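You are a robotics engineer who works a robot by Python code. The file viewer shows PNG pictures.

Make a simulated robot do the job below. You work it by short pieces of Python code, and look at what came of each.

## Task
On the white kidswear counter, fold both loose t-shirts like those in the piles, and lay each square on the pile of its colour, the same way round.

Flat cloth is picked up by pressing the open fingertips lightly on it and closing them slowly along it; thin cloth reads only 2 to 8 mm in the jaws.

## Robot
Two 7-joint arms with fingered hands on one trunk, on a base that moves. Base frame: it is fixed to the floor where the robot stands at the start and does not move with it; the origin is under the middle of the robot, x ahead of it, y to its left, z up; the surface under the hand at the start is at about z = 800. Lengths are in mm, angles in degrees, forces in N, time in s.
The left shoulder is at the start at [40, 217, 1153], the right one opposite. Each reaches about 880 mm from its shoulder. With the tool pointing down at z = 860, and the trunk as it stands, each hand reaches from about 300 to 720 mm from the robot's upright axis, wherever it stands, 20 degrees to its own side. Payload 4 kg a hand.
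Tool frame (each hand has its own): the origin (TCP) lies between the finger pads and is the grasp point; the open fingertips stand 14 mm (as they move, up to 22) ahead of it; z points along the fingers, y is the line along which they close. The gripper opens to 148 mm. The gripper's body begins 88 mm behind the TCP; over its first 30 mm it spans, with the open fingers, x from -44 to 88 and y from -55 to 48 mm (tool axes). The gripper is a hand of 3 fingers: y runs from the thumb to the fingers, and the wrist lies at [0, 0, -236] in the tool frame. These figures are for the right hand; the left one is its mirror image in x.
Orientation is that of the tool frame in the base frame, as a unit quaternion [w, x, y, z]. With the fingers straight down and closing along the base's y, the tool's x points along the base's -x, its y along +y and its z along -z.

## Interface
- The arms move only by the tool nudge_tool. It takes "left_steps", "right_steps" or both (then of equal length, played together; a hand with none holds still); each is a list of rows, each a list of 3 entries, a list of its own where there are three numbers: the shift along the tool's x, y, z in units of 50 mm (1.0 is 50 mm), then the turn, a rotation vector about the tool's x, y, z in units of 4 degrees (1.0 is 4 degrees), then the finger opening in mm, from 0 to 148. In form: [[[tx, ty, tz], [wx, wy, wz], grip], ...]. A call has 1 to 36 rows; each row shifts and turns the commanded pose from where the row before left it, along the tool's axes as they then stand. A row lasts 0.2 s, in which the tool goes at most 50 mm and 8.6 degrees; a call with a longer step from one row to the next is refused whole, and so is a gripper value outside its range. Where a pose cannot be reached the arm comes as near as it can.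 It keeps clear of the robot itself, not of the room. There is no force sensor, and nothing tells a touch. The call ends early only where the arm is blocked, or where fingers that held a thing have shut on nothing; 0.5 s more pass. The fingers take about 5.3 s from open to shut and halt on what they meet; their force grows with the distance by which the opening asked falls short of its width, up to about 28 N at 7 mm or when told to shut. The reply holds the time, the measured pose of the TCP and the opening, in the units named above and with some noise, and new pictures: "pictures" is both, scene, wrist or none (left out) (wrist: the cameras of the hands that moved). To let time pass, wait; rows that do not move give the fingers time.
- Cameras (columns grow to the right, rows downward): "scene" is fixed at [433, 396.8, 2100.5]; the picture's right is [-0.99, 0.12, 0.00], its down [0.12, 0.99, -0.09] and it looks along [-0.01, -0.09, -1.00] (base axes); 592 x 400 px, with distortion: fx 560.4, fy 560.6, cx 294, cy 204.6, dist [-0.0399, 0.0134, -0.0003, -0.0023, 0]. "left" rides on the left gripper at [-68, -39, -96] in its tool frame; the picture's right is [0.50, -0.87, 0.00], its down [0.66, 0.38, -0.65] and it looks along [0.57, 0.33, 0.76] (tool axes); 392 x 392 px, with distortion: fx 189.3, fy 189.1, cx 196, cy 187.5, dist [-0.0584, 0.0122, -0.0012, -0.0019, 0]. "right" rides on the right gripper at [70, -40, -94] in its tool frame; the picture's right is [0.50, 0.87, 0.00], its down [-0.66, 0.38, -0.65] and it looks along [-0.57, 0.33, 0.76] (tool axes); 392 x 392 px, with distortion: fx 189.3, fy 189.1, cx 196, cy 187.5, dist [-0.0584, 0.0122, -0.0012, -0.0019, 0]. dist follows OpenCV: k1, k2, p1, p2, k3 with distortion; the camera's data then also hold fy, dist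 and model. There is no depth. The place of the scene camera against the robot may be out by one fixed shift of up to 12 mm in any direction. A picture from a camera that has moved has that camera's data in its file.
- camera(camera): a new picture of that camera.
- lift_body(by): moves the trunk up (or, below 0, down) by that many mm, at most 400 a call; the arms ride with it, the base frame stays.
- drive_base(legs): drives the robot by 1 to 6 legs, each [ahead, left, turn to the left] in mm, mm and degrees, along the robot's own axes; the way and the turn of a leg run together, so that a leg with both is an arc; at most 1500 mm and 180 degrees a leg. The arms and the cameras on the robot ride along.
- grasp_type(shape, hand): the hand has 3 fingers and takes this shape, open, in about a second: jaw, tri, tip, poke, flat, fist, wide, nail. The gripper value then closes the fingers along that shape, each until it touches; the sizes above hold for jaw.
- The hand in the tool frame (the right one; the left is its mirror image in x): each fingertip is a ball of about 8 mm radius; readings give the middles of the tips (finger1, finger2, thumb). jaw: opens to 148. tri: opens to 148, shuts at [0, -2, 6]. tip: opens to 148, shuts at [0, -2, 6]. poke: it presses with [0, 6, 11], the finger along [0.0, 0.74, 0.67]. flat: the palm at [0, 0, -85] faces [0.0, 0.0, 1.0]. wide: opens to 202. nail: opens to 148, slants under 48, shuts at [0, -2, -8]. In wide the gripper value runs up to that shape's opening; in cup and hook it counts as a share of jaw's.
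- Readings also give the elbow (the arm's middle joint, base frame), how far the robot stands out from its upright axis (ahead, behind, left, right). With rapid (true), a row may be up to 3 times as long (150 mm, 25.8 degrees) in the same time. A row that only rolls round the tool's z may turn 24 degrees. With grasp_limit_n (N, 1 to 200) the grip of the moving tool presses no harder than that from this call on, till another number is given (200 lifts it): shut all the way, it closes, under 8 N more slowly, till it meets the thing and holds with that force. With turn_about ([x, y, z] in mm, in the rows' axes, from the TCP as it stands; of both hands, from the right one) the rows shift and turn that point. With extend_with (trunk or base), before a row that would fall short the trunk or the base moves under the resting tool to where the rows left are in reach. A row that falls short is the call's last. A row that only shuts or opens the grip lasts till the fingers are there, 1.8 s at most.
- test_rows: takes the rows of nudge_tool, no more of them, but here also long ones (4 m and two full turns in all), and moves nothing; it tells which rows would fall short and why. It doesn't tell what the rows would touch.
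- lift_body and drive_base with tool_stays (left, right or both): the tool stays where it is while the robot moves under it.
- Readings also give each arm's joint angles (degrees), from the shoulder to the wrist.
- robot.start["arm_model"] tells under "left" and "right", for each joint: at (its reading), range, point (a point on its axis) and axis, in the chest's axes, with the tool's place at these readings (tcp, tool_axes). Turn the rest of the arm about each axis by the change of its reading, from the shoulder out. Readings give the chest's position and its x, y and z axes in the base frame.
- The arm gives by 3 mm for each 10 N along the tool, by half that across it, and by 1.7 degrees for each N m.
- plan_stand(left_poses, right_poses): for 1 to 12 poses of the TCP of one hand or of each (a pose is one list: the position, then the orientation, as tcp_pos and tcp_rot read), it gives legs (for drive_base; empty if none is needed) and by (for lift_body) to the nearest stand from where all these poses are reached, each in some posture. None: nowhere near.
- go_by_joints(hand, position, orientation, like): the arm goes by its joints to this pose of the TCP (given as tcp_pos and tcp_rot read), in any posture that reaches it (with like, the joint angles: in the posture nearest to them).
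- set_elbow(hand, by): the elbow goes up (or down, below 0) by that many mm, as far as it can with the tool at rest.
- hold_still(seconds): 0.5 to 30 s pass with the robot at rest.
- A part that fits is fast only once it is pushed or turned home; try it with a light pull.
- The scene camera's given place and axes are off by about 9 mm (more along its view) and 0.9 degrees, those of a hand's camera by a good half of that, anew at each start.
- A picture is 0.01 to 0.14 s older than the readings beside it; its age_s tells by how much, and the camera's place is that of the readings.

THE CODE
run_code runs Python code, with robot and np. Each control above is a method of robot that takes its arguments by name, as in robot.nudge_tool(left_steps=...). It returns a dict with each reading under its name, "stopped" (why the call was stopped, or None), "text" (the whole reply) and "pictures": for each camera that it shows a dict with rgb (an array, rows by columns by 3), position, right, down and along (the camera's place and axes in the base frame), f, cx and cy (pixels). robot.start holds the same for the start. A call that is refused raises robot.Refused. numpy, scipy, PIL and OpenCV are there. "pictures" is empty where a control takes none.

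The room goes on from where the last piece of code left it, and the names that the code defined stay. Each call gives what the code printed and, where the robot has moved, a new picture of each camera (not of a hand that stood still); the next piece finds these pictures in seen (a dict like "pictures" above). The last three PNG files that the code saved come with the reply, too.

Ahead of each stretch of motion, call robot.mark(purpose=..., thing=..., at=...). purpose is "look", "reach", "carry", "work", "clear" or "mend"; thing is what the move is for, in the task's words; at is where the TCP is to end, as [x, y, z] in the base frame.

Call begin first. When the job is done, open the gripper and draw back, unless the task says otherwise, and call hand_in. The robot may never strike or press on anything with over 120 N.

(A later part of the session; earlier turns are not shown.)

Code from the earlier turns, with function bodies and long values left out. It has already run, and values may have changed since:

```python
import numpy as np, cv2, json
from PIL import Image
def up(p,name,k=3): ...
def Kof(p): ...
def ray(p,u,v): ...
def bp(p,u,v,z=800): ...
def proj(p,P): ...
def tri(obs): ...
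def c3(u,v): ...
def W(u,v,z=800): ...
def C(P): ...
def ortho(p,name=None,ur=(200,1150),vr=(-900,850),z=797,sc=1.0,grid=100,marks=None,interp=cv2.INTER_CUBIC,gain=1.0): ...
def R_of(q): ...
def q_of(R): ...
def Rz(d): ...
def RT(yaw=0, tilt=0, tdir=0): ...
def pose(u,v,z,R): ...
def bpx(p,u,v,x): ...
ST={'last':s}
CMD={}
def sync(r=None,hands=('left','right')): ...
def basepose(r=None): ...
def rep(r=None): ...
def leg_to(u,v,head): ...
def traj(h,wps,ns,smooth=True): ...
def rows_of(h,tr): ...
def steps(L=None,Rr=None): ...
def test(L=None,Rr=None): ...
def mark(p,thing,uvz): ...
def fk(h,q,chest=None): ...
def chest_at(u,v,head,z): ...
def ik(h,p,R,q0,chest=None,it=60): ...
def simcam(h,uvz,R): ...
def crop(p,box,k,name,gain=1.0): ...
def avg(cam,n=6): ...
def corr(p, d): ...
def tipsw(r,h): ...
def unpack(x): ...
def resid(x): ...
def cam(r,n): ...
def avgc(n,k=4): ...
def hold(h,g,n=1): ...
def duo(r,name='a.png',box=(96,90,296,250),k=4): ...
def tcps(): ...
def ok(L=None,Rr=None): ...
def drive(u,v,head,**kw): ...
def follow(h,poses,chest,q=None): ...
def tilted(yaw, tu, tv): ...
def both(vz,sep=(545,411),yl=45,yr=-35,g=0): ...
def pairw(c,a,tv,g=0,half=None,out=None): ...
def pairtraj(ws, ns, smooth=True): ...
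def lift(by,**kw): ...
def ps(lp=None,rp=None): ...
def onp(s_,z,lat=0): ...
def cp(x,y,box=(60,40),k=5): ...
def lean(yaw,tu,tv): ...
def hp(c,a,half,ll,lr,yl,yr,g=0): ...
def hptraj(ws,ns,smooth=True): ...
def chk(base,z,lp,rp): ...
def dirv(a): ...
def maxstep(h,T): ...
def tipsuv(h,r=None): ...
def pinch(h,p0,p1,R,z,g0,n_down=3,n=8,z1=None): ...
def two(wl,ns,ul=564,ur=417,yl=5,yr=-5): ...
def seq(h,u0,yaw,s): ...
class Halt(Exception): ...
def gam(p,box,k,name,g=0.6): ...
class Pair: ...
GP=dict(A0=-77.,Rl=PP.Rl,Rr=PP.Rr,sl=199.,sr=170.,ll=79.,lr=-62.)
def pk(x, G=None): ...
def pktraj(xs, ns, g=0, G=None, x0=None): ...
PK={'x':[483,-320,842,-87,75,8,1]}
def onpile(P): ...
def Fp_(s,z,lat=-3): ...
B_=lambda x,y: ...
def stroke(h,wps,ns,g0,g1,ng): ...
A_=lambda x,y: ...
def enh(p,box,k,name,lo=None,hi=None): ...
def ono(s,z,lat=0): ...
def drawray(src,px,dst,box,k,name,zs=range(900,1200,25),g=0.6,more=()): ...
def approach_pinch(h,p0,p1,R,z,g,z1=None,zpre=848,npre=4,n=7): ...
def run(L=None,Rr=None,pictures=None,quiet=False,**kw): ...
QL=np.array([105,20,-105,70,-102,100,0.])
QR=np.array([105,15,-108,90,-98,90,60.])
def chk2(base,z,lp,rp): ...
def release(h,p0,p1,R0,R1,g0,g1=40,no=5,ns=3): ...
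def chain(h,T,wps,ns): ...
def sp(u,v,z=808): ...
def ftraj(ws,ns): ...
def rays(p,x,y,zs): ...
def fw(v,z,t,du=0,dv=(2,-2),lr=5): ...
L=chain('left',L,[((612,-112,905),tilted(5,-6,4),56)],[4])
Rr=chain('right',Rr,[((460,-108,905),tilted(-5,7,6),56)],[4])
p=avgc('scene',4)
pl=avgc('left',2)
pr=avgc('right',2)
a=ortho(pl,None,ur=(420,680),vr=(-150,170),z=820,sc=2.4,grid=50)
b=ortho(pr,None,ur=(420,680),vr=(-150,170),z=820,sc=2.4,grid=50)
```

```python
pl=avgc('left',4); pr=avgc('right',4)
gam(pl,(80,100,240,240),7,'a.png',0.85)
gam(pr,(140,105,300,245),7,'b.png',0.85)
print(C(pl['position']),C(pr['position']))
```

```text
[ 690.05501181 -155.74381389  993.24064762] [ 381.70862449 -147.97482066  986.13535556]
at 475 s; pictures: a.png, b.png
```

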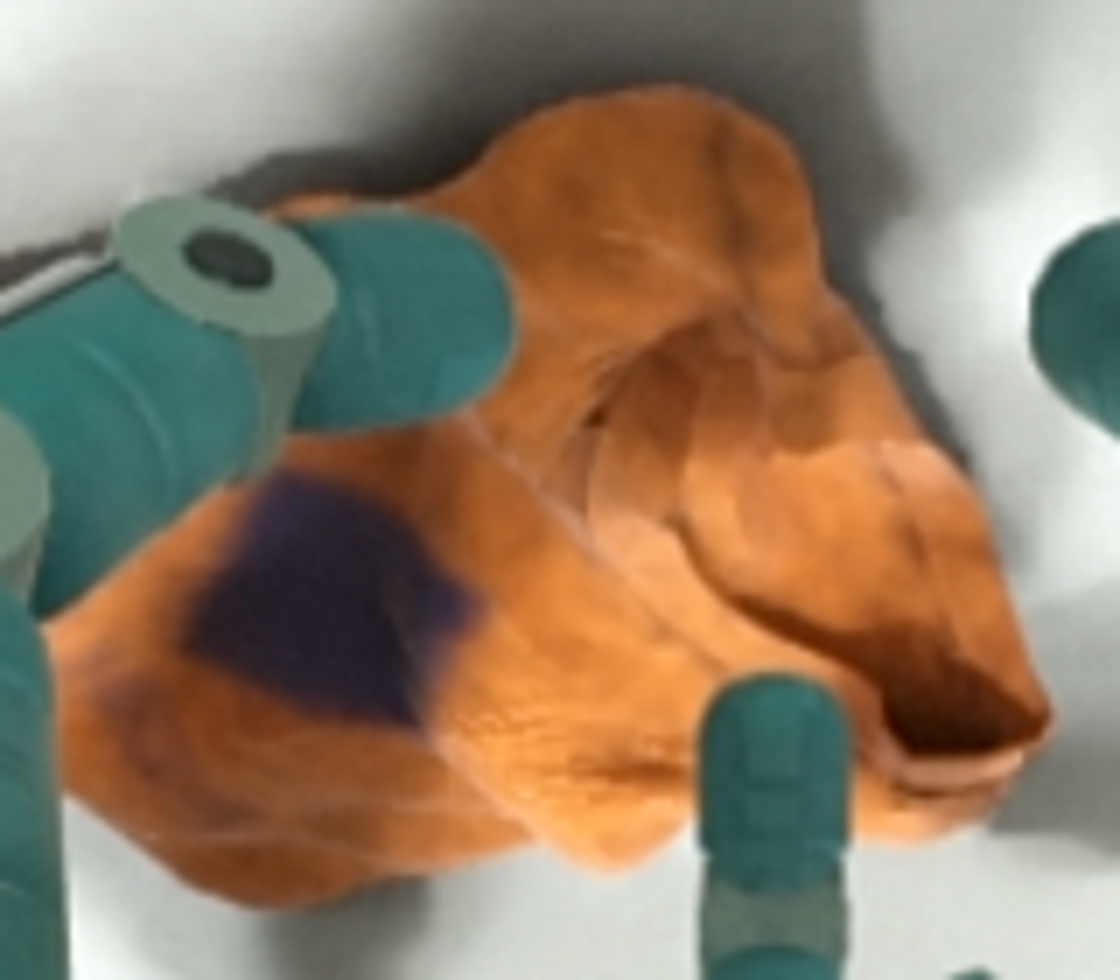

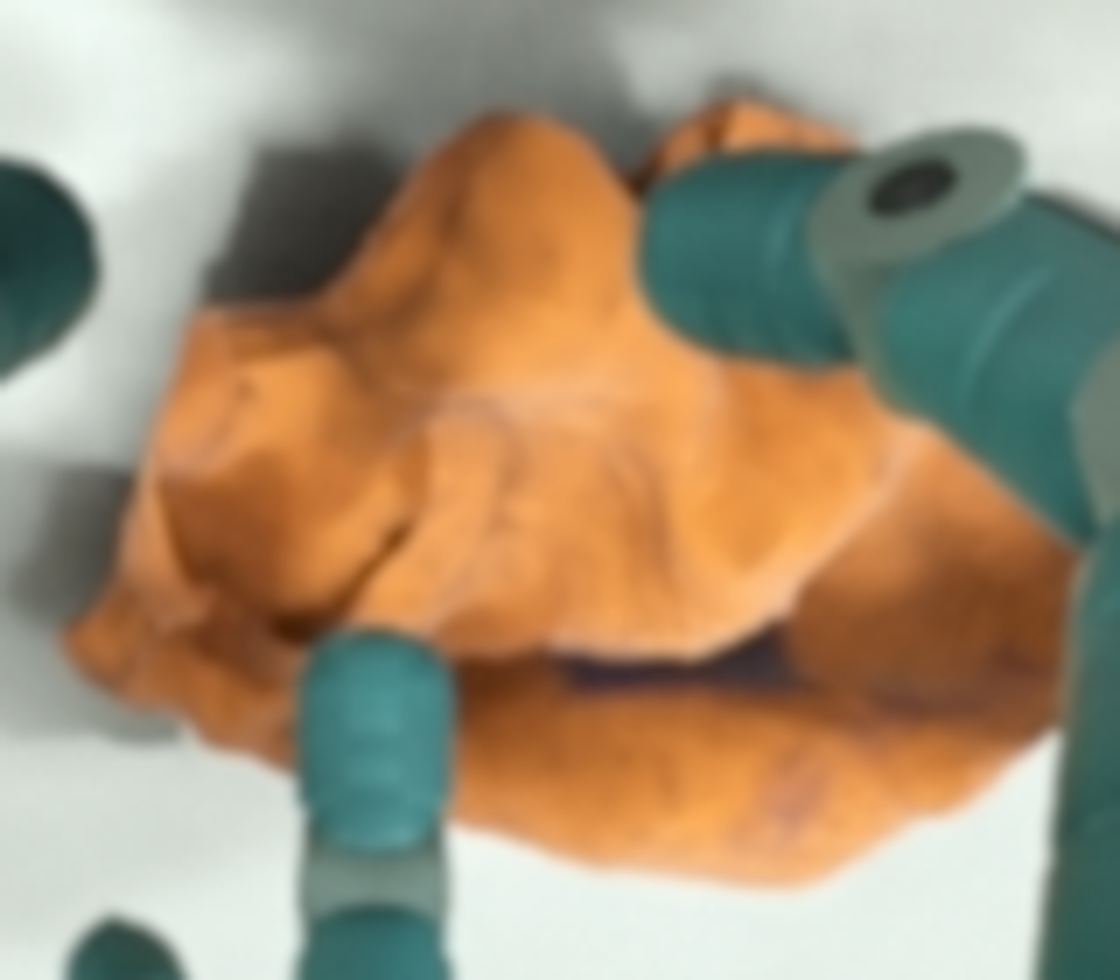

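```python
A_=lambda x,y:(pl,80+x/7,100+y/7); B_=lambda x,y:(pr,140+x/7,105+y/7)
for nm,a,b in [('near sh',A_(950,835),B_(510,115)),('far sh',A_(790,150),B_(65,645)),('near collar',A_(1050,715),B_(200,315)),('bump',A_(615,870),B_(910,430)),('bump2',A_(430,730),B_(790,615)),('neck front',A_(680,520),B_(330,625)),('neck side',A_(885,770),B_(430,415)),('diamond top',A_(485,605),B_(560,670)),('back collar',A_(900,445),B_(160,470))]:
    X,res=tri([a,b]); print(nm,np.round(C(X),1),np.round(res,1))
```

```text
near sh [456.2 -83.7 834. ] [6.4 6.4]
far sh [ 606.  -111.1  817.6] [0.3 0.3]
near collar [ 495.5 -114.8  841.2] [3. 3.]
bump [476.   -5.7 837.6] [0.7 0.7]
bump2 [527.3  10.  830.9] [1.4 1.4]
neck front [561.3 -70.  833.4] [0.8 0.8]
neck side [497.  -80.6 845. ] [1.6 1.6]
diamond top [556.4 -25.  833.5] [1.4 1.4]
back collar [ 549.1 -106.5  818.2] [2.1 2.1]
at 475 s; pictures: none, as the robot has not moved
```

```python
print({k:(np.round(v,1) if np.ndim(v)<2 else None) for k,v in GP.items()}, PK)
am=robot.start['arm_model']
for h in ('left','right'):
    try: print(h,[j['range'] for j in am[h]['joints']])
    except Exception as e: print(h, am[h] if h=='left' else '')
print(QL,QR)
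```

```text
{'A0': np.float64(-77.0), 'Rl': None, 'Rr': None, 'sl': np.float64(199.0), 'sr': np.float64(170.0), 'll': np.float64(79.0), 'lr': np.float64(-62.0)} {'x': [np.float64(527.5537663404982), np.float64(-606.9192276196655), np.float64(844.0), np.float64(8.0), np.float64(5.0), np.float64(16.0), np.float64(1.0)], 'nxt': [np.float64(527.5537663404982), np.float64(-606.9192276196655), np.float64(844.0), np.float64(8.0), np.float64(5.0), np.float64(16.0), np.float64(1.0)]}
left {'at': [120.15, 63.78, -84.89, 124.51, -112.3, 137.98, -76.24], 'range': [[-66.0, 170.0], [-23.0, 147.0], [-147.0, 147.0], [2.0, 144.0], [-164.0, 164.0], [-164.0, 164.0], [-172.0, 172.0]], 'point': [[35.3, 144.8, 1.2], [35.3, 214.9, 1.3], [77.1, 313.2, 25.9], [196.3, 529.2, 99.2], [252.1, 466.4, 141.2], [324.2, 301.9, 199.3], [324.6, 302.0, 144.3]], 'axis': [[0.0, -1.0, -0.0014], [-0.5058, -0.0012, 0.8626], [-0.3811, -0.8968, -0.2248], [0.5728, -0.0382, -0.8188], [-0.382, 0.8713, -0.3079], [0.2017, 0.8403, 0.5032], [-0.0071, -0.0019, 1.0]], 'slides': [False, False, False, False, False, False, False], 'tcp': [325.9, 302.3, -36.3], 'tool_axes': [[-1.0, -0.0009, -0.0071], [-0.0009, 1.0, 0.0019], [0.0071, 0.0019, -1.0]]}
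right 
[ 105.   20. -105.   70. -102.  100.    0.] [ 105.   15. -108.   90.  -98.   90.   60.]
at 475 s; pictures: none, as the robot has not moved
```

```python
GPg=GP
A0=-96.
def mkG(yl,yr,tl=12):
    return dict(A0=A0,Rl=RT(yl-6,tl,129),Rr=RT(yr-6,tl,39),sl=155.,sr=155.,ll=58.,lr=-58.)
G=mkG(-15,15)
def show(base,z,xs,G):
    P=[pk(x,G) for x in xs]
    o=chk2(base,z,[p[0] for p in P],[p[1] for p in P]); n=len(xs)
    for i in range(n): print('  ',np.round(P[i][0][0]).tolist(),o[i][1],o[i][2],'|',np.round(P[i][1][0]).tolist(),o[n+i][1],o[n+i][2])
print('grasp'); show((27.4,134.9,-28.9),1107,[[556,108,815,-96,0,0,1],[556,30,830,-96,50,0,1],[540,0,860,-96,90,0,1]],G)
lay=[[785,428,860,12.5,90,0,1],[775,426,845,12.5,74,0,1],[775,426,845,12.5,45,8,.96],[775,426,845,12.5,20,14,.97],[775,426,845,12.5,5,16,1]]
for b in [(700,1010,-55),(660,1010,-50),(750,1010,-60),(620,1010,-45),(800,1010,-62)]:
    print(b); show(b,1107,lay,G)
```

```text
grasp
   [597.0, -52.0, 815.0] [93, 7, -116, 49, -99, 102, -76] 0.0 | [482.0, -40.0, 815.0] [92, 9, -105, 93, -114, 76, 116] 0.0
   [603.0, -75.0, 949.0] [104, 0, -120, 36, -97, 120, -93] 0.0 | [488.0, -63.0, 949.0] [105, 12, -99, 91, -102, 86, 105] 0.0
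   [598.0, -6.0, 1015.0] [115, 14, -118, 57, -96, 121, -87] 0.0 | [482.0, 6.0, 1015.0] [112, 4, -94, 88, -98, 91, 108] 0.2
(700, 1010, -55)
   [772.0, 485.0, 1015.0] [108, -20, -89, 54, -106, 100, 97] 0.1 | [798.0, 371.0, 1015.0] [118, 23, -130, 54, -94, 120, -104] 0.1
   [804.0, 492.0, 994.0] [105, -15, -90, 62, -107, 98, 99] 0.0 | [829.0, 379.0, 994.0] [114, 20, -128, 51, -94, 118, -101] 0.0
   [865.0, 505.0, 950.0] [104, -10, -96, 68, -111, 98, 99] 0.0 | [890.0, 392.0, 950.0] [107, 18, -121, 48, -90, 109, -94] 0.1
   [900.0, 513.0, 896.0] [100, -9, -102, 71, -115, 96, 101] 0.0 | [925.0, 400.0, 896.0] [100, 17, -115, 48, -88, 99, -89] 0.1
   [913.0, 516.0, 859.0] [97, -8, -105, 72, -118, 94, 103] 0.0 | [938.0, 403.0, 859.0] [96, 17, -113, 47, -88, 94, -87] 0.0
(660, 1010, -50)
   [772.0, 485.0, 1015.0] [108, -21, -90, 53, -103, 98, 92] 4.4 | [798.0, 371.0, 1015.0] [118, 25, -131, 52, -95, 120, -102] 0.1
   [804.0, 492.0, 994.0] [106, -17, -92, 56, -104, 98, 91] 0.0 | [829.0, 379.0, 994.0] [114, 21, -129, 49, -94, 119, -100] 0.0
   [865.0, 505.0, 950.0] [104, -13, -98, 62, -108, 97, 91] 0.1 | [890.0, 392.0, 950.0] [107, 19, -121, 45, -90, 110, -93] 0.1
   [900.0, 513.0, 896.0] [100, -11, -103, 65, -112, 94, 93] 0.0 | [925.0, 400.0, 896.0] [100, 18, -116, 45, -88, 100, -88] 0.1
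   [913.0, 516.0, 859.0] [97, -11, -106, 65, -115, 92, 95] 0.0 | [938.0, 403.0, 859.0] [96, 18, -114, 43, -87, 95, -87] 0.0
(750, 1010, -60)
   [772.0, 485.0, 1015.0] [108, -20, -89, 57, -107, 101, 104] 0.0 | [798.0, 371.0, 1015.0] [118, 23, -129, 56, -95, 119, -106] 0.0
   [804.0, 492.0, 994.0] [105, -14, -89, 65, -109, 98, 107] 0.0 | [829.0, 379.0, 994.0] [115, 20, -128, 54, -94, 117, -102] 0.0
   [865.0, 505.0, 950.0] [104, -9, -96, 72, -112, 99, 107] 0.0 | [890.0, 392.0, 950.0] [108, 18, -120, 53, -90, 108, -95] 0.1
   [900.0, 513.0, 896.0] [101, -8, -102, 75, -116, 98, 109] 0.0 | [925.0, 400.0, 896.0] [101, 18, -115, 53, -89, 98, -89] 0.1
   [913.0, 516.0, 859.0] [97, -8, -105, 76, -118, 96, 111] 0.0 | [938.0, 403.0, 859.0] [97, 17, -113, 52, -88, 93, -87] 0.0
(620, 1010, -45)
   [772.0, 485.0, 1015.0] [103, -11, -85, 70, -107, 90, 98] 39.9 | [798.0, 371.0, 1015.0] [117, 26, -132, 50, -95, 121, -101] 0.0
   [804.0, 492.0, 994.0] [105, -21, -91, 48, -103, 99, 81] 0.2 | [829.0, 379.0, 994.0] [113, 22, -130, 45, -94, 120, -100] 0.1
   [865.0, 505.0, 950.0] [103, -16, -98, 53, -108, 98, 81] 0.1 | [890.0, 392.0, 950.0] [106, 19, -122, 41, -90, 111, -94] 0.1
   [900.0, 513.0, 896.0] [99, -15, -103, 56, -112, 95, 84] 0.1 | [925.0, 400.0, 896.0] [99, 19, -117, 40, -87, 101, -89] 0.1
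   [913.0, 516.0, 859.0] [95, -15, -105, 56, -115, 92, 85] 0.0 | [938.0, 403.0, 859.0] [95, 18, -115, 38, -86, 96, -88] 0.1
(800, 1010, -62)
   [772.0, 485.0, 1015.0] [104, -10, -85, 78, -109, 87, 123] 46.4 | [798.0, 371.0, 1015.0] [120, 27, -130, 62, -95, 117, -106] 0.0
   [804.0, 492.0, 994.0] [107, -19, -92, 62, -105, 96, 111] 0.0 | [829.0, 379.0, 994.0] [117, 24, -128, 61, -95, 115, -102] 0.0
   [865.0, 505.0, 950.0] [106, -14, -98, 70, -108, 97, 112] 0.1 | [890.0, 392.0, 950.0] [110, 23, -120, 61, -91, 106, -94] 0.1
   [900.0, 513.0, 896.0] [103, -12, -104, 74, -112, 95, 114] 0.0 | [925.0, 400.0, 896.0] [103, 23, -115, 61, -89, 97, -88] 0.1
   [913.0, 516.0, 859.0] [99, -12, -107, 75, -114, 94, 116] 0.0 | [938.0, 403.0, 859.0] [98, 23, -113, 61, -89, 91, -86] 0.0
at 475 s; pictures: none, as the robot has not moved
```

```python
RL=RT(-21,13,152); RR=RT(9,16,15)
mark('reach','folded orange t-shirt: side edges near the collar end',(598,-52,815))
L=traj('left',[((603,-75,900),RT(-8,9,152),62),((599,-52,878),RL,62)],[3,3])
Rr=traj('right',[((472,-68,902),RT(2,12,20),62),((480,-38,882),RR,62)],[3,3])
print(ok(L,Rr))
r=run(L,Rr,pictures='both')
pl=avgc('left',3); pr=avgc('right',3)
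a=ortho(pl,None,ur=(530,680),vr=(-140,40),z=812,sc=4,grid=50,marks=[t for t in tipsuv('left')])
b=ortho(pr,None,ur=(410,560),vr=(-140,40),z=812,sc=4,grid=50,marks=[t for t in tipsuv('right')])
Image.fromarray(np.hstack([a,b])).save('o.png')
Image.fromarray(np.hstack([cv2.resize(x['rgb'].astype(np.uint8),None,fx=2,fy=2,interpolation=cv2.INTER_CUBIC) for x in (pl,pr)])).save('a.png')
print(np.round(tipsuv('left')),np.round(tipsuv('right')))
```

```text
OK
t 477.3 stopped None base [ 27.4 134.9 -28.9] chest z 1107.3
  left uvz [599.1 -54.5 878.3] err [ 0.1 -2.5  0.3] ang 0.1 open 61.4 tipz [857.7 872.8 863.6] q [100, 11, -116, 53, -93, 106, -79] elb [ 506.  164. 1161.]
  right uvz [479.8 -39.3 881.7] err [-0.2 -1.3 -0.3] ang 0.3 open 60.6 tipz [859.5 878.4 867.1] q [97, 10, -98, 103, -123, 85, 122] elb [ 259. -285. 1146.]
[[635. -48. 866.]
 [574. -25. 881.]
 [584. -91. 872.]] [[447. -25. 868.]
 [510. -15. 886.]
 [487. -77. 875.]]
at 477 s; pictures: scene, right, left, o.png, a.png
```

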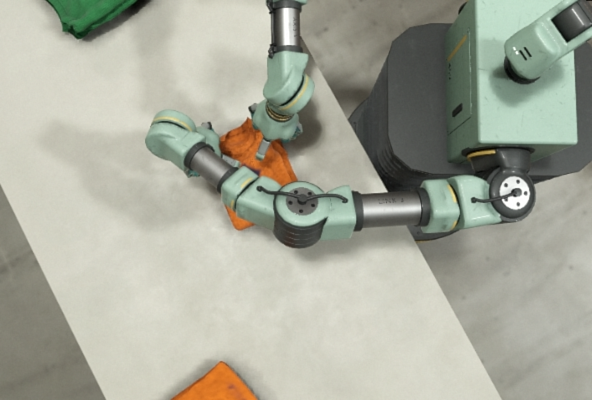

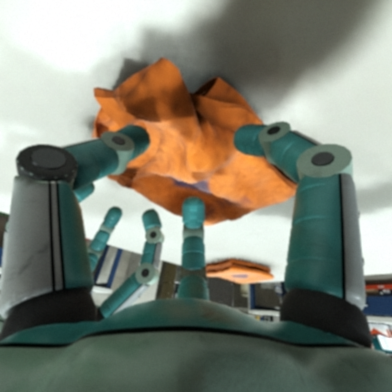

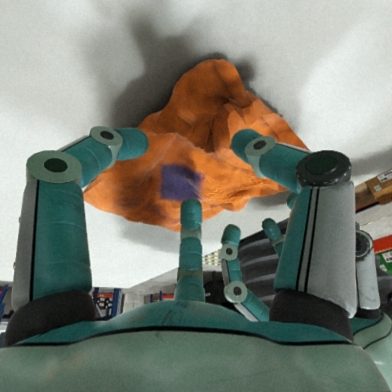

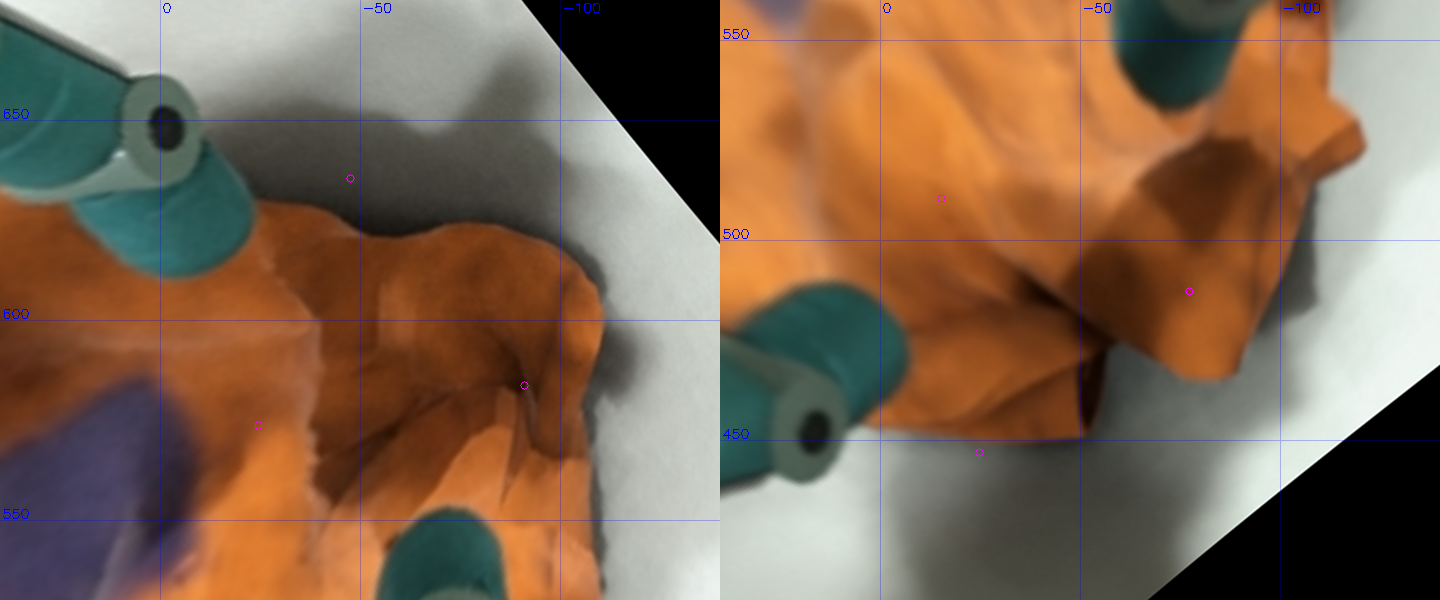

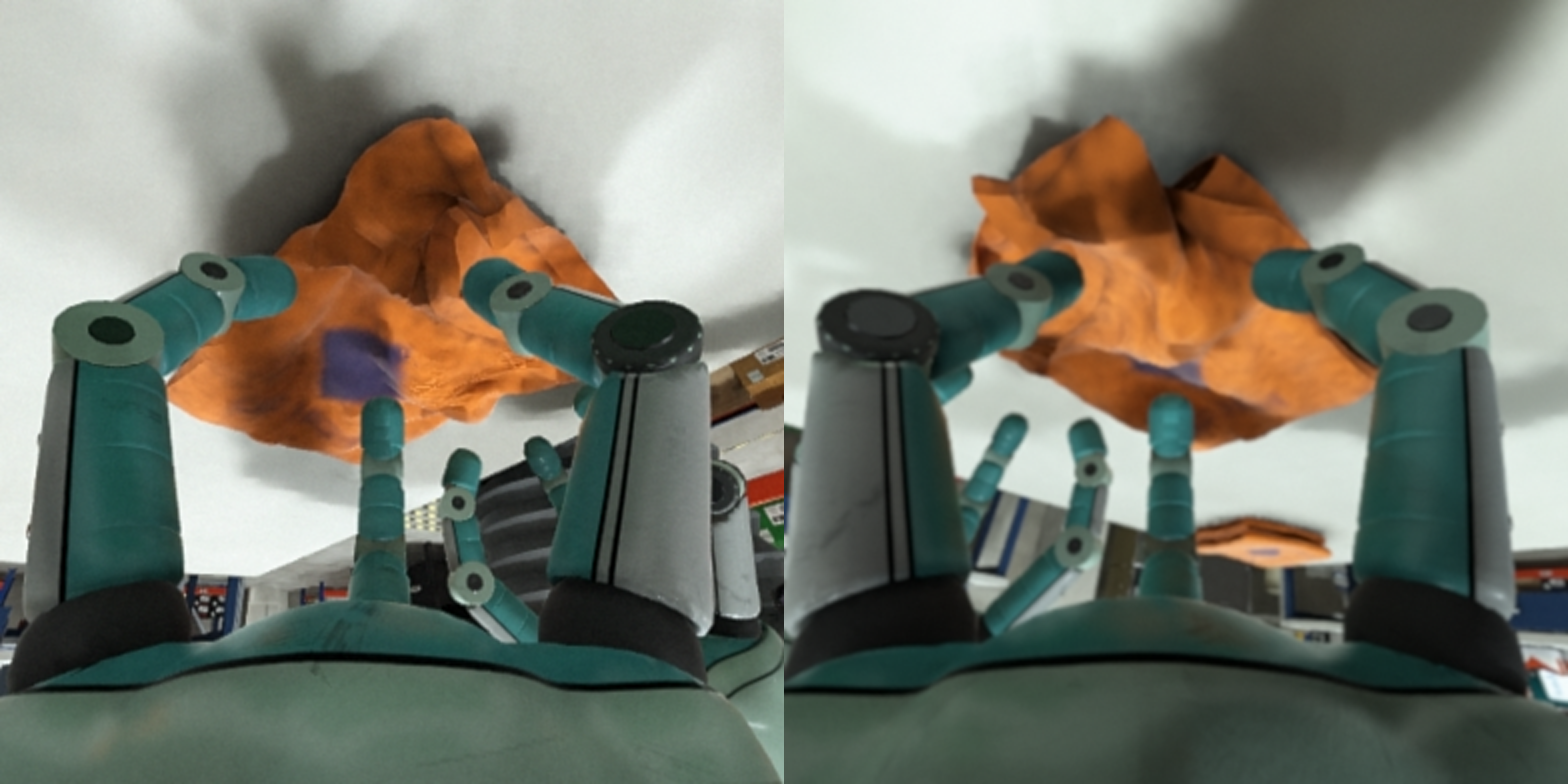

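```python
def clamp(h,p0,p1,R,z0,z1,g0,nd,n,nz):
    T=traj(h,[((*p0,z0),R,g0)],[nd])
    for i in range(1,n+1):
        f=i/n; fz=min(1,i/nz)
        T.append((W(*(np.array(p0)*(1-fz)+np.array(p1)*fz),z0*(1-fz)+z1*fz),R,float(g0*(1-f)) if i<n else 0.))
    return T+[T[-1]]*2
L=clamp('left',(598,-52),(597,-52),RL,821.5,814.5,62,5,12,9)
Rr=clamp('right',(477,-41),(479,-41),RR,824,815,74,5,12,10)
print(ok(L,Rr))
try:
    r=run(L,Rr,pictures='both')
except Halt as e:
    print('HALT',e); r=ST['last']
duo(r,'a.png',box=(56,40,336,280),k=3)
p=avgc('scene',4)
ortho(p,'o.png',ur=(380,720),vr=(-200,200),z=820,sc=2.5,grid=50)
```

```text
OK
t 485.1 stopped None base [ 27.4 134.9 -28.9] chest z 1107.4
  left uvz [595.2 -55.5 816.2] err [-1.8 -3.5  1.7] ang 0.1 open 20.5 tipz [806.1 808.2 805.3] q [94, 10, -116, 52, -94, 100, -76] elb [ 508.  158. 1121.]
  right uvz [479.4 -42.3 818.8] err [ 0.4 -1.3  3.8] ang 0.8 open 19.8 tipz [806.  813.3 807.8] q [90, 10, -101, 102, -129, 81, 124] elb [ 260. -287. 1101.]
at 487 s; pictures: scene, right, left, a.png, o.png
```

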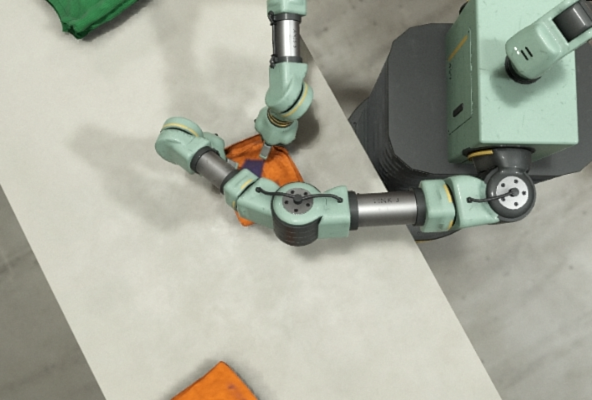

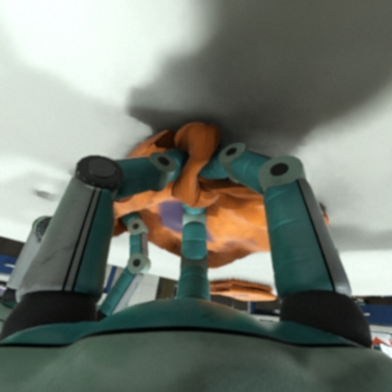

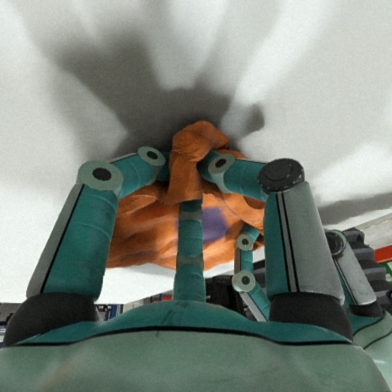

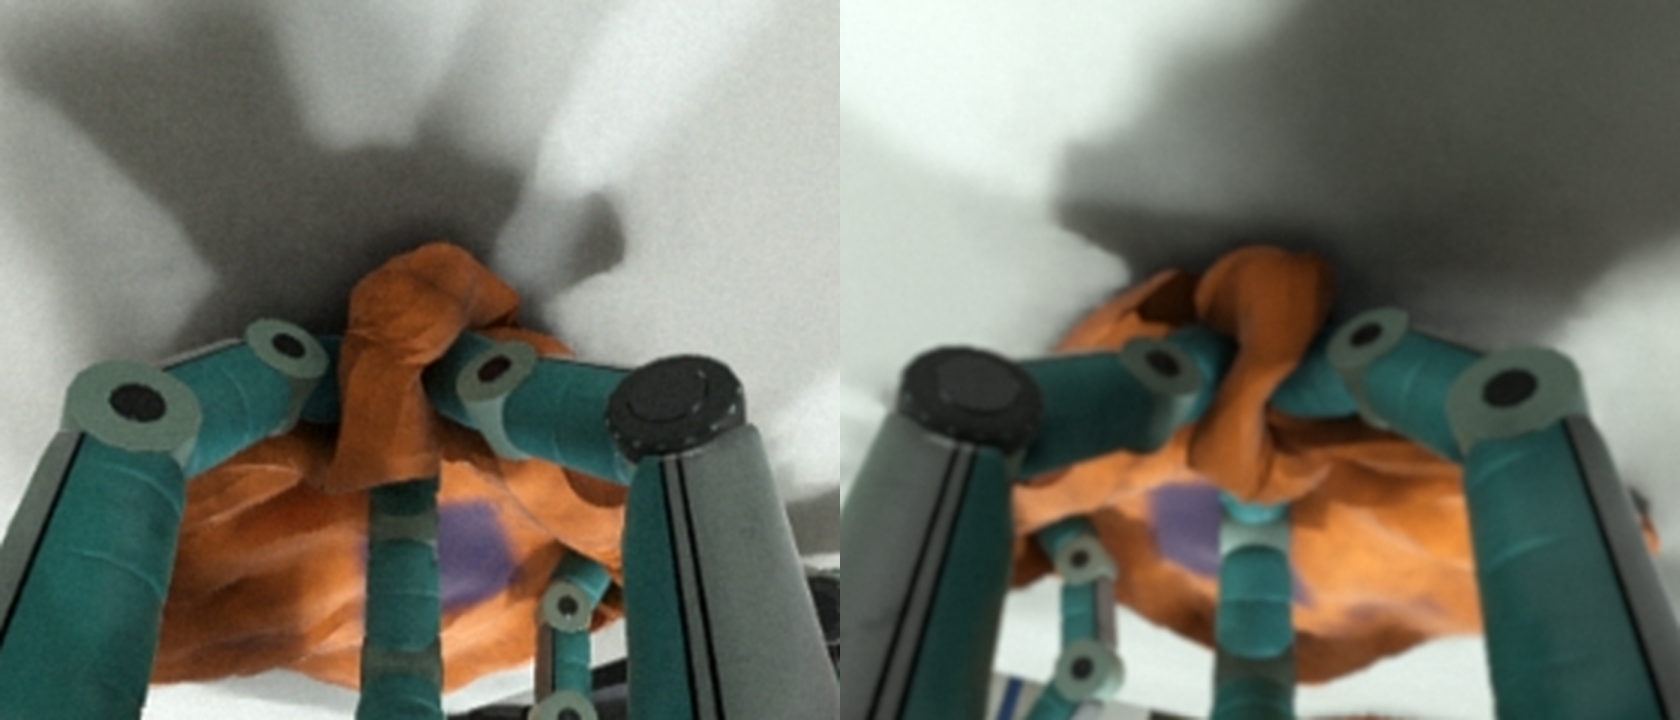

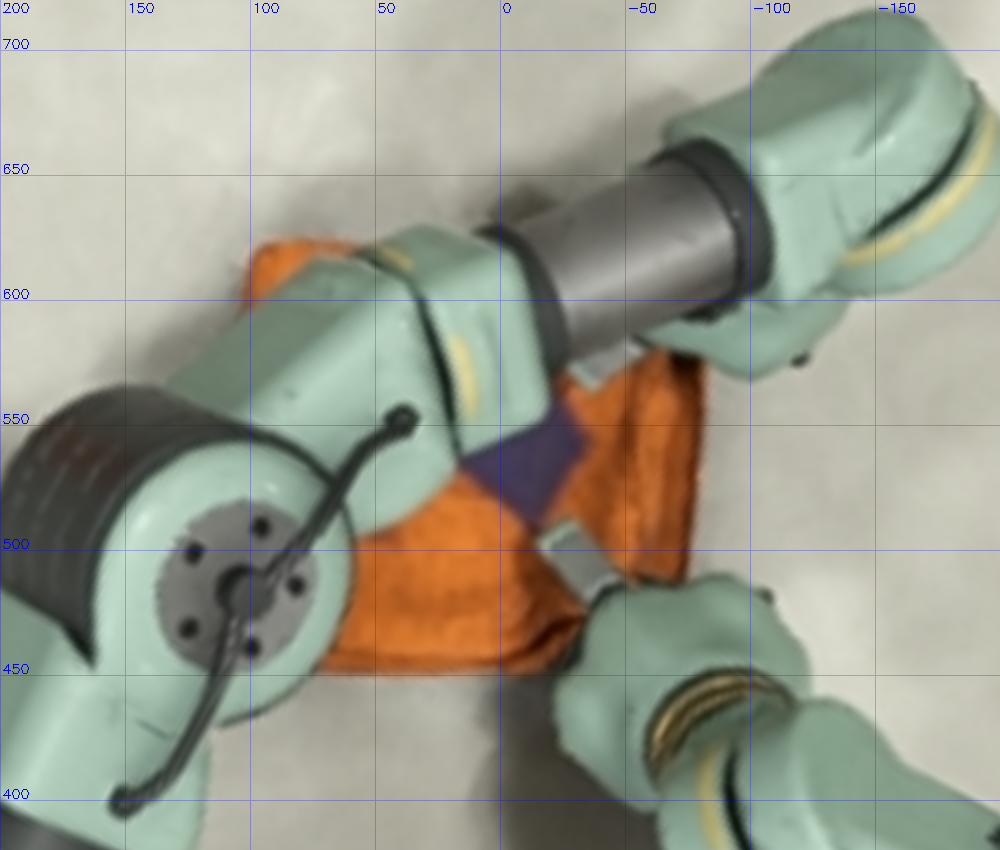

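```python
GP=dict(A0=-96.,Rl=RL,Rr=RR,sl=156.,sr=156.,ll=59.,lr=-59.)
PK['x']=[554.,108.5,816.,-96.,0.,0.,1.]
print([np.round(q[0]) for q in pk(PK['x'])],[C(CMD[h][0]) for h in ('left','right')])
mark('carry','folded orange t-shirt: to the orange pile',(600,20,945))
L,Rr=pktraj([[554,108,816,-96,20,0,1],[552,102,818,-96,52,0,1]],[4,6])
print(ok(L,Rr),maxstep('left',L))
r=run(L,Rr,pictures='both'); PK['x']=PK['nxt']
pl=avgc('left',2); pr=avgc('right',2)
Image.fromarray(np.hstack([cv2.resize(x['rgb'].astype(np.uint8),None,fx=2,fy=2,interpolation=cv2.INTER_CUBIC) for x in (pl,pr)])).save('a.png')
p=avgc('scene',4)
ortho(p,'o.png',ur=(380,720),vr=(-200,200),z=820,sc=2.5,grid=50)
```

```text
[array([596., -53., 816.]), array([479., -40., 816.])] [array([597. , -52. , 814.5]), array([479., -41., 815.])]
OK (np.float64(14.2), np.float64(0.0))
t 490.3 stopped None base [ 27.4 134.9 -28.9] chest z 1106.0
  left uvz [600.2  -2.1 940.7] err [-0.4 -2.4 -0.2] ang 0.2 open 20.4 tipz [930.6 932.6 929.9] q [109, 20, -117, 65, -92, 110, -79] elb [ 513.  221. 1209.]
  right uvz [482.6  11.7 941.3] err [-0.6 -0.9  0.4] ang 0.3 open 15.3 tipz [927.9 934.7 928.6] q [103, 4, -93, 100, -118, 90, 123] elb [ 275. -245. 1187.]
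at 493 s; pictures: scene, right, left, a.png, o.png
```

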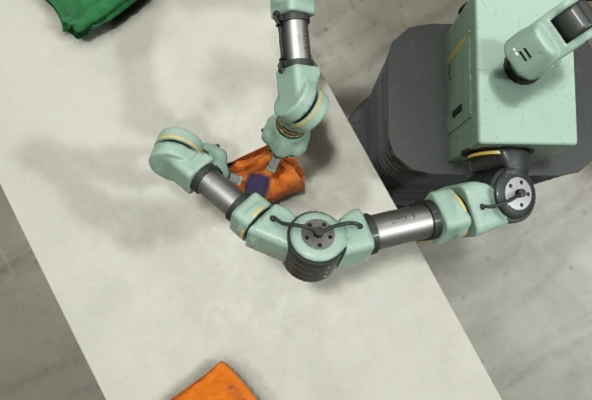

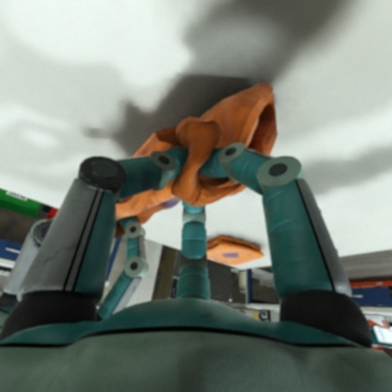

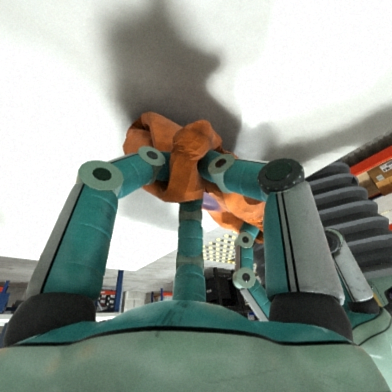

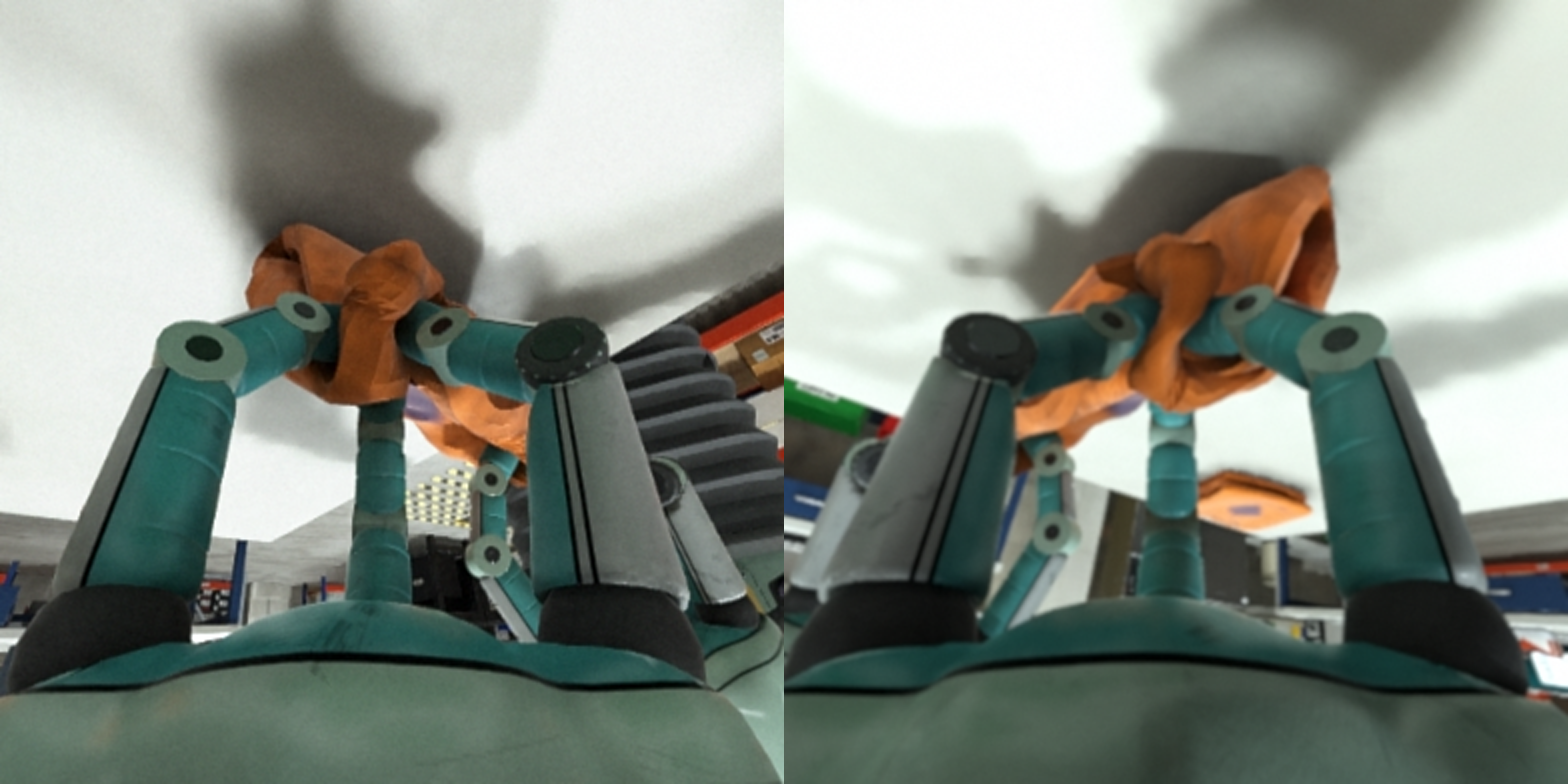

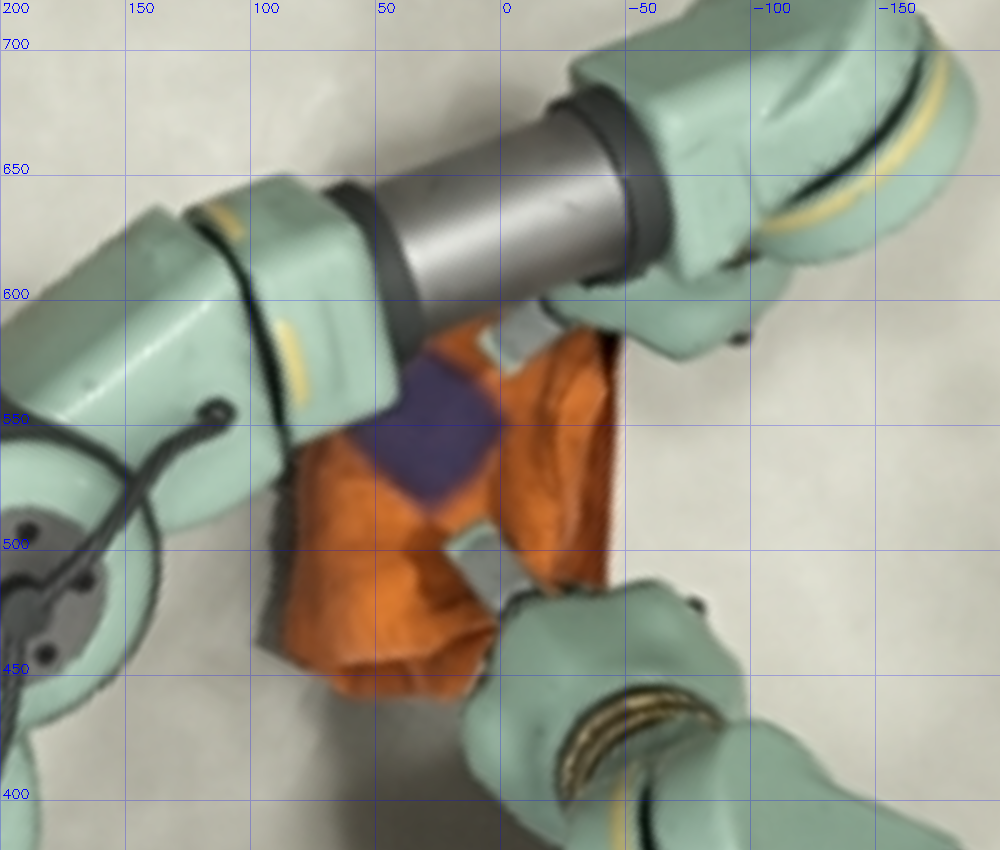

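```python
lay=[[785,428,885,12.5,90,0,1],[770,425,845,12.5,74,0,1],[775,426,845,12.5,45,8,.96],[775,426,845,12.5,20,14,.97],[775,426,845,12.5,5,16,1],[830,438,860,12.5,5,20,1]]
for b in [(730,1020,-58),(730,1020,-63),(760,1020,-66),(700,1020,-60),(800,1020,-70)]:
    print(b); show(b,1107,lay,GP)
print(ST['last']['text'][-900:])
```

```text
(730, 1020, -58)
   [772.0, 486.0, 1041.0] [112, -20, -90, 57, -107, 99, 103] 6.5 | [798.0, 370.0, 1041.0] [114, 16, -137, 32, -95, 138, -131] 0.1
   [799.0, 492.0, 995.0] [108, -17, -93, 62, -109, 97, 106] 0.0 | [825.0, 377.0, 995.0] [110, 15, -132, 35, -94, 130, -121] 0.1
   [866.0, 507.0, 951.0] [106, -11, -99, 71, -112, 97, 107] 0.1 | [891.0, 391.0, 951.0] [103, 12, -124, 31, -89, 122, -114] 0.2
   [901.0, 514.0, 897.0] [102, -10, -105, 74, -117, 95, 109] 0.0 | [927.0, 399.0, 897.0] [97, 11, -118, 30, -85, 111, -109] 0.2
   [914.0, 517.0, 859.0] [99, -10, -108, 74, -119, 93, 111] 0.0 | [939.0, 402.0, 859.0] [93, 10, -116, 28, -84, 107, -108] 0.1
   [969.0, 529.0, 874.0] [102, -5, -111, 79, -120, 94, 108] 0.0 | [994.0, 414.0, 874.0] [90, -2, -122, 6, -77, 114, -118] 6.4
(730, 1020, -63)
   [772.0, 486.0, 1041.0] [111, -16, -90, 59, -109, 103, 104] 0.0 | [798.0, 370.0, 1041.0] [108, 4, -145, 11, -99, 152, -151] 5.0
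   [799.0, 492.0, 995.0] [106, -11, -92, 69, -112, 99, 110] 0.1 | [825.0, 377.0, 995.0] [104, 2, -141, 11, -96, 144, -142] 2.9
   [866.0, 507.0, 951.0] [105, -5, -98, 76, -116, 99, 110] 0.1 | [891.0, 391.0, 951.0] [98, -3, -140, 6, -80, 133, -133] 7.5
   [901.0, 514.0, 897.0] [102, -4, -104, 80, -120, 98, 112] 0.0 | [927.0, 399.0, 897.0] [96, -1, -136, 14, -68, 115, -120] 7.7
   [914.0, 517.0, 859.0] [98, -4, -107, 80, -123, 96, 114] 0.0 | [939.0, 402.0, 859.0] [92, -2, -135, 14, -65, 109, -117] 7.1
   [969.0, 529.0, 874.0] [102, 2, -110, 84, -123, 97, 111] 0.0 | [994.0, 414.0, 874.0] [93, -5, -134, 14, -59, 104, -112] 15.5
(760, 1020, -66)
   [772.0, 486.0, 1041.0] [112, -17, -90, 59, -110, 103, 108] 0.1 | [798.0, 370.0, 1041.0] [108, 3, -145, 11, -99, 152, -154] 4.2
   [799.0, 492.0, 995.0] [107, -11, -92, 69, -113, 99, 114] 0.1 | [825.0, 377.0, 995.0] [104, 1, -141, 11, -96, 144, -145] 1.5
   [866.0, 507.0, 951.0] [105, -5, -98, 78, -116, 100, 114] 0.1 | [891.0, 391.0, 951.0] [99, -2, -132, 11, -88, 132, -132] 3.4
   [901.0, 514.0, 897.0] [102, -4, -104, 81, -120, 99, 116] 0.0 | [927.0, 399.0, 897.0] [95, -2, -127, 14, -79, 119, -123] 3.6
   [914.0, 517.0, 859.0] [99, -4, -107, 82, -123, 97, 118] 0.0 | [939.0, 402.0, 859.0] [92, -2, -130, 15, -71, 111, -119] 6.1
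   [969.0, 529.0, 874.0] [102, 2, -110, 86, -123, 99, 115] 0.0 | [994.0, 414.0, 874.0] [93, -5, -128, 15, -66, 106, -114] 12.4
(700, 1020, -60)
   [772.0, 486.0, 1041.0] [111, -16, -90, 58, -109, 102, 101] 0.0 | [798.0, 370.0, 1041.0] [109, 5, -141, 14, -98, 147, -143] 6.7
   [799.0, 492.0, 995.0] [106, -11, -92, 67, -111, 98, 106] 0.1 | [825.0, 377.0, 995.0] [105, 3, -142, 14, -90, 139, -135] 5.3
   [866.0, 507.0, 951.0] [105, -5, -98, 75, -115, 98, 106] 0.1 | [891.0, 391.0, 951.0] [100, 1, -133, 14, -82, 126, -123] 8.5
   [901.0, 514.0, 897.0] [101, -4, -104, 77, -120, 96, 108] 0.0 | [927.0, 399.0, 897.0] [95, 0, -128, 14, -76, 115, -116] 8.8
   [914.0, 517.0, 859.0] [98, -4, -107, 78, -122, 94, 110] 0.0 | [939.0, 402.0, 859.0] [91, 0, -127, 14, -73, 108, -114] 10.0
   [969.0, 529.0, 874.0] [101, 1, -110, 81, -123, 96, 107] 0.0 | [994.0, 414.0, 874.0] [92, -3, -126, 14, -67, 103, -108] 19.2
(800, 1020, -70)
   [772.0, 486.0, 1041.0] [112, -18, -90, 58, -111, 104, 111] 0.0 | [798.0, 370.0, 1041.0] [108, 2, -146, 11, -100, 151, -157] 4.1
   [799.0, 492.0, 995.0] [107, -12, -92, 69, -114, 100, 118] 0.0 | [825.0, 377.0, 995.0] [104, 0, -141, 11, -97, 144, -148] 0.6
   [866.0, 507.0, 951.0] [105, -6, -98, 78, -117, 101, 119] 0.1 | [891.0, 391.0, 951.0] [99, -3, -132, 11, -89, 133, -136] 1.5
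   [901.0, 514.0, 897.0] [102, -4, -104, 82, -120, 100, 121] 0.0 | [927.0, 399.0, 897.0] [94, -3, -126, 11, -84, 122, -129] 1.1
   [914.0, 517.0, 859.0] [99, -4, -107, 83, -123, 99, 123] 0.0 | [939.0, 402.0, 859.0] [90, -4, -123, 11, -81, 116, -125] 2.0
   [969.0, 529.0, 874.0] [102, 1, -109, 88, -123, 100, 121] 0.0 | [994.0, 414.0, 874.0] [93, -4, -120, 18, -76, 108, -115] 9.4
.013]
left_opening: 20.4
left_shape: jaw
left_fingertips: [[-8.4, 5.4, 0.4], [10.5, 5.1, 2.6], [-0.3, -12.7, 2.5]]
left_joint angles: [108.9, 19.6, -116.7, 65.1, -92.3, 109.6, -78.6]
left_elbow: [397.0, 393.0, 1209.0]
right_tcp_pos: [445.1, 187.0, 941.3]
right_tcp_rot: [0.132, -0.261, 0.955, 0.049]
right_opening: 15.3
right_shape: jaw
right_fingertips: [[7.6, 5.7, 3.6], [-13.3, 8.6, 2.6], [-0.6, -9.6, 4.8]]
right_joint angles: [102.9, 3.6, -93.4, 100.1, -117.8, 90.1, 122.9]
right_elbow: [346.0, -128.0, 1187.0]
left joints allow a turn about the tool's z of: [90.0, -250.0]
right joints allow a turn about the tool's z of: [80.0, -300.0]
trunk travel left (down, up): [-278.0, 227.0]
robot x, y, heading: [-23.7, 135.6, -7.5]
stands out: [690.0, 280.0, 400.0, 280.0]
chest position: [-14.1, 133.8, 1106.0]
chest axes: [[0.9909, -0.1345, -0.0052], [0.1345, 0.9909, -0.001], [0.0052, 0.0003, 1.0]]
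at 493 s; pictures: none, as the robot has not moved
```

```python
G2=dict(GP); G2['Rr']=RT(9,7,25); G2['Rl']=RT(-21,13,158)
lay=[[778,426,885,12.5,74,0,1],[770,425,845,12.5,74,0,1],[775,426,845,12.5,45,8,.96],[775,426,845,12.5,20,14,.97],[775,426,845,12.5,5,16,1],[830,438,860,12.5,5,20,1]]
for b in [(730,1015,-58),(760,1015,-62),(720,1015,-59),(780,1015,-65)]:
    print(b); show(b,1107,lay,G2)
def xfer(x,b0,b1):
    d=np.array(x[:2])-np.array(b0[:2]); a=np.radians(b1[2]-b0[2]); d=np.array([[np.cos(a),-np.sin(a)],[np.sin(a),np.cos(a)]])@d
    return [b1[0]+d[0],b1[1]+d[1],x[2],x[3]+b1[2]-b0[2]]+list(x[4:])
b0=basepose(); xe=xfer(lay[0],(745,1015,-60),b0); print(np.round(xe))
show(b0,1107,[[545,60,885,-96,74,0,1],[500,-80,885,-50,74,0,1],[440,-215,885,-5,74,0,1],xe],G2)
```

```text
(730, 1015, -58)
   [807.0, 493.0, 1035.0] [111, -17, -90, 61, -110, 102, 102] 0.0 | [833.0, 378.0, 1035.0] [118, 21, -126, 52, -93, 118, -103] 0.1
   [799.0, 492.0, 995.0] [107, -17, -91, 64, -112, 99, 107] 0.0 | [825.0, 377.0, 995.0] [115, 25, -124, 58, -93, 111, -97] 0.0
   [866.0, 507.0, 951.0] [105, -11, -98, 72, -116, 99, 107] 0.1 | [891.0, 391.0, 951.0] [108, 22, -116, 57, -90, 102, -89] 0.1
   [901.0, 514.0, 897.0] [102, -10, -104, 75, -120, 98, 110] 0.0 | [927.0, 399.0, 897.0] [100, 22, -111, 57, -88, 92, -84] 0.1
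   [914.0, 517.0, 859.0] [98, -10, -107, 76, -123, 96, 111] 0.0 | [939.0, 402.0, 859.0] [96, 22, -110, 56, -88, 87, -83] 0.0
   [969.0, 529.0, 874.0] [102, -5, -110, 80, -123, 97, 109] 0.0 | [994.0, 414.0, 874.0] [95, 15, -107, 48, -86, 87, -84] 0.1
(760, 1015, -62)
   [807.0, 493.0, 1035.0] [111, -15, -90, 63, -111, 103, 107] 0.0 | [833.0, 378.0, 1035.0] [118, 20, -125, 52, -93, 118, -106] 0.0
   [799.0, 492.0, 995.0] [107, -16, -91, 66, -113, 100, 111] 0.0 | [825.0, 377.0, 995.0] [115, 23, -124, 58, -93, 111, -100] 0.0
   [866.0, 507.0, 951.0] [105, -10, -98, 75, -116, 100, 112] 0.1 | [891.0, 391.0, 951.0] [108, 21, -116, 57, -90, 102, -92] 0.1
   [901.0, 514.0, 897.0] [102, -9, -104, 78, -120, 99, 114] 0.0 | [927.0, 399.0, 897.0] [100, 20, -111, 57, -88, 92, -87] 0.1
   [914.0, 517.0, 859.0] [99, -9, -107, 79, -123, 97, 116] 0.0 | [939.0, 402.0, 859.0] [96, 20, -110, 56, -88, 87, -85] 0.0
   [969.0, 529.0, 874.0] [102, -3, -110, 84, -123, 99, 114] 0.0 | [994.0, 414.0, 874.0] [95, 14, -107, 49, -86, 88, -86] 0.1
(720, 1015, -59)
   [807.0, 493.0, 1035.0] [111, -14, -90, 63, -110, 102, 103] 0.0 | [833.0, 378.0, 1035.0] [117, 18, -126, 48, -93, 119, -105] 0.0
   [799.0, 492.0, 995.0] [107, -14, -92, 66, -112, 99, 107] 0.0 | [825.0, 377.0, 995.0] [114, 21, -124, 54, -93, 112, -99] 0.1
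   [866.0, 507.0, 951.0] [105, -9, -98, 74, -116, 99, 108] 0.1 | [891.0, 391.0, 951.0] [107, 19, -116, 52, -89, 103, -91] 0.1
   [901.0, 514.0, 897.0] [102, -8, -104, 77, -120, 98, 110] 0.0 | [927.0, 399.0, 897.0] [100, 18, -111, 52, -88, 93, -86] 0.1
   [914.0, 517.0, 859.0] [98, -7, -107, 78, -123, 96, 112] 0.0 | [939.0, 402.0, 859.0] [95, 18, -110, 51, -87, 88, -85] 0.0
   [969.0, 529.0, 874.0] [101, -2, -110, 82, -123, 97, 109] 0.0 | [994.0, 414.0, 874.0] [94, 11, -107, 42, -85, 89, -87] 0.1
(780, 1015, -65)
   [807.0, 493.0, 1035.0] [111, -15, -90, 65, -111, 104, 110] 0.1 | [833.0, 378.0, 1035.0] [117, 18, -125, 50, -93, 118, -108] 0.0
   [799.0, 492.0, 995.0] [107, -15, -91, 67, -114, 100, 114] 0.0 | [825.0, 377.0, 995.0] [115, 21, -123, 56, -93, 112, -102] 0.0
   [866.0, 507.0, 951.0] [106, -9, -98, 76, -117, 101, 115] 0.1 | [891.0, 391.0, 951.0] [107, 19, -116, 56, -90, 103, -94] 0.1
   [901.0, 514.0, 897.0] [102, -8, -104, 80, -121, 100, 117] 0.0 | [927.0, 399.0, 897.0] [100, 19, -111, 56, -88, 93, -89] 0.1
   [914.0, 517.0, 859.0] [99, -8, -107, 80, -123, 98, 119] 0.0 | [939.0, 402.0, 859.0] [96, 18, -110, 56, -88, 88, -87] 0.0
   [969.0, 529.0, 874.0] [102, -2, -110, 86, -123, 100, 117] 0.0 | [994.0, 414.0, 874.0] [95, 12, -107, 49, -86, 88, -88] 0.1
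[ 360. -352.  885.   44.   74.    0.    1.]
   [599.0, 11.0, 1035.0] [116, 18, -116, 57, -95, 124, -91] 0.0 | [482.0, 23.0, 1035.0] [117, -2, -97, 81, -95, 97, 104] 0.0
   [573.0, -75.0, 1035.0] [111, 14, -106, 55, -91, 114, -34] 0.0 | [482.0, -151.0, 1035.0] [115, 14, -104, 75, -92, 102, 32] 0.1
   [488.0, -160.0, 1035.0] [111, 9, -97, 72, -95, 98, 41] 0.1 | [478.0, -278.0, 1035.0] [115, 16, -115, 54, -92, 115, -44] 0.0
   [350.0, -280.0, 1035.0] [114, -16, -95, 62, -102, 98, 106] 0.0 | [432.0, -365.0, 1035.0] [117, 21, -123, 52, -95, 119, -104] 0.0
at 493 s; pictures: none, as the robot has not moved
```

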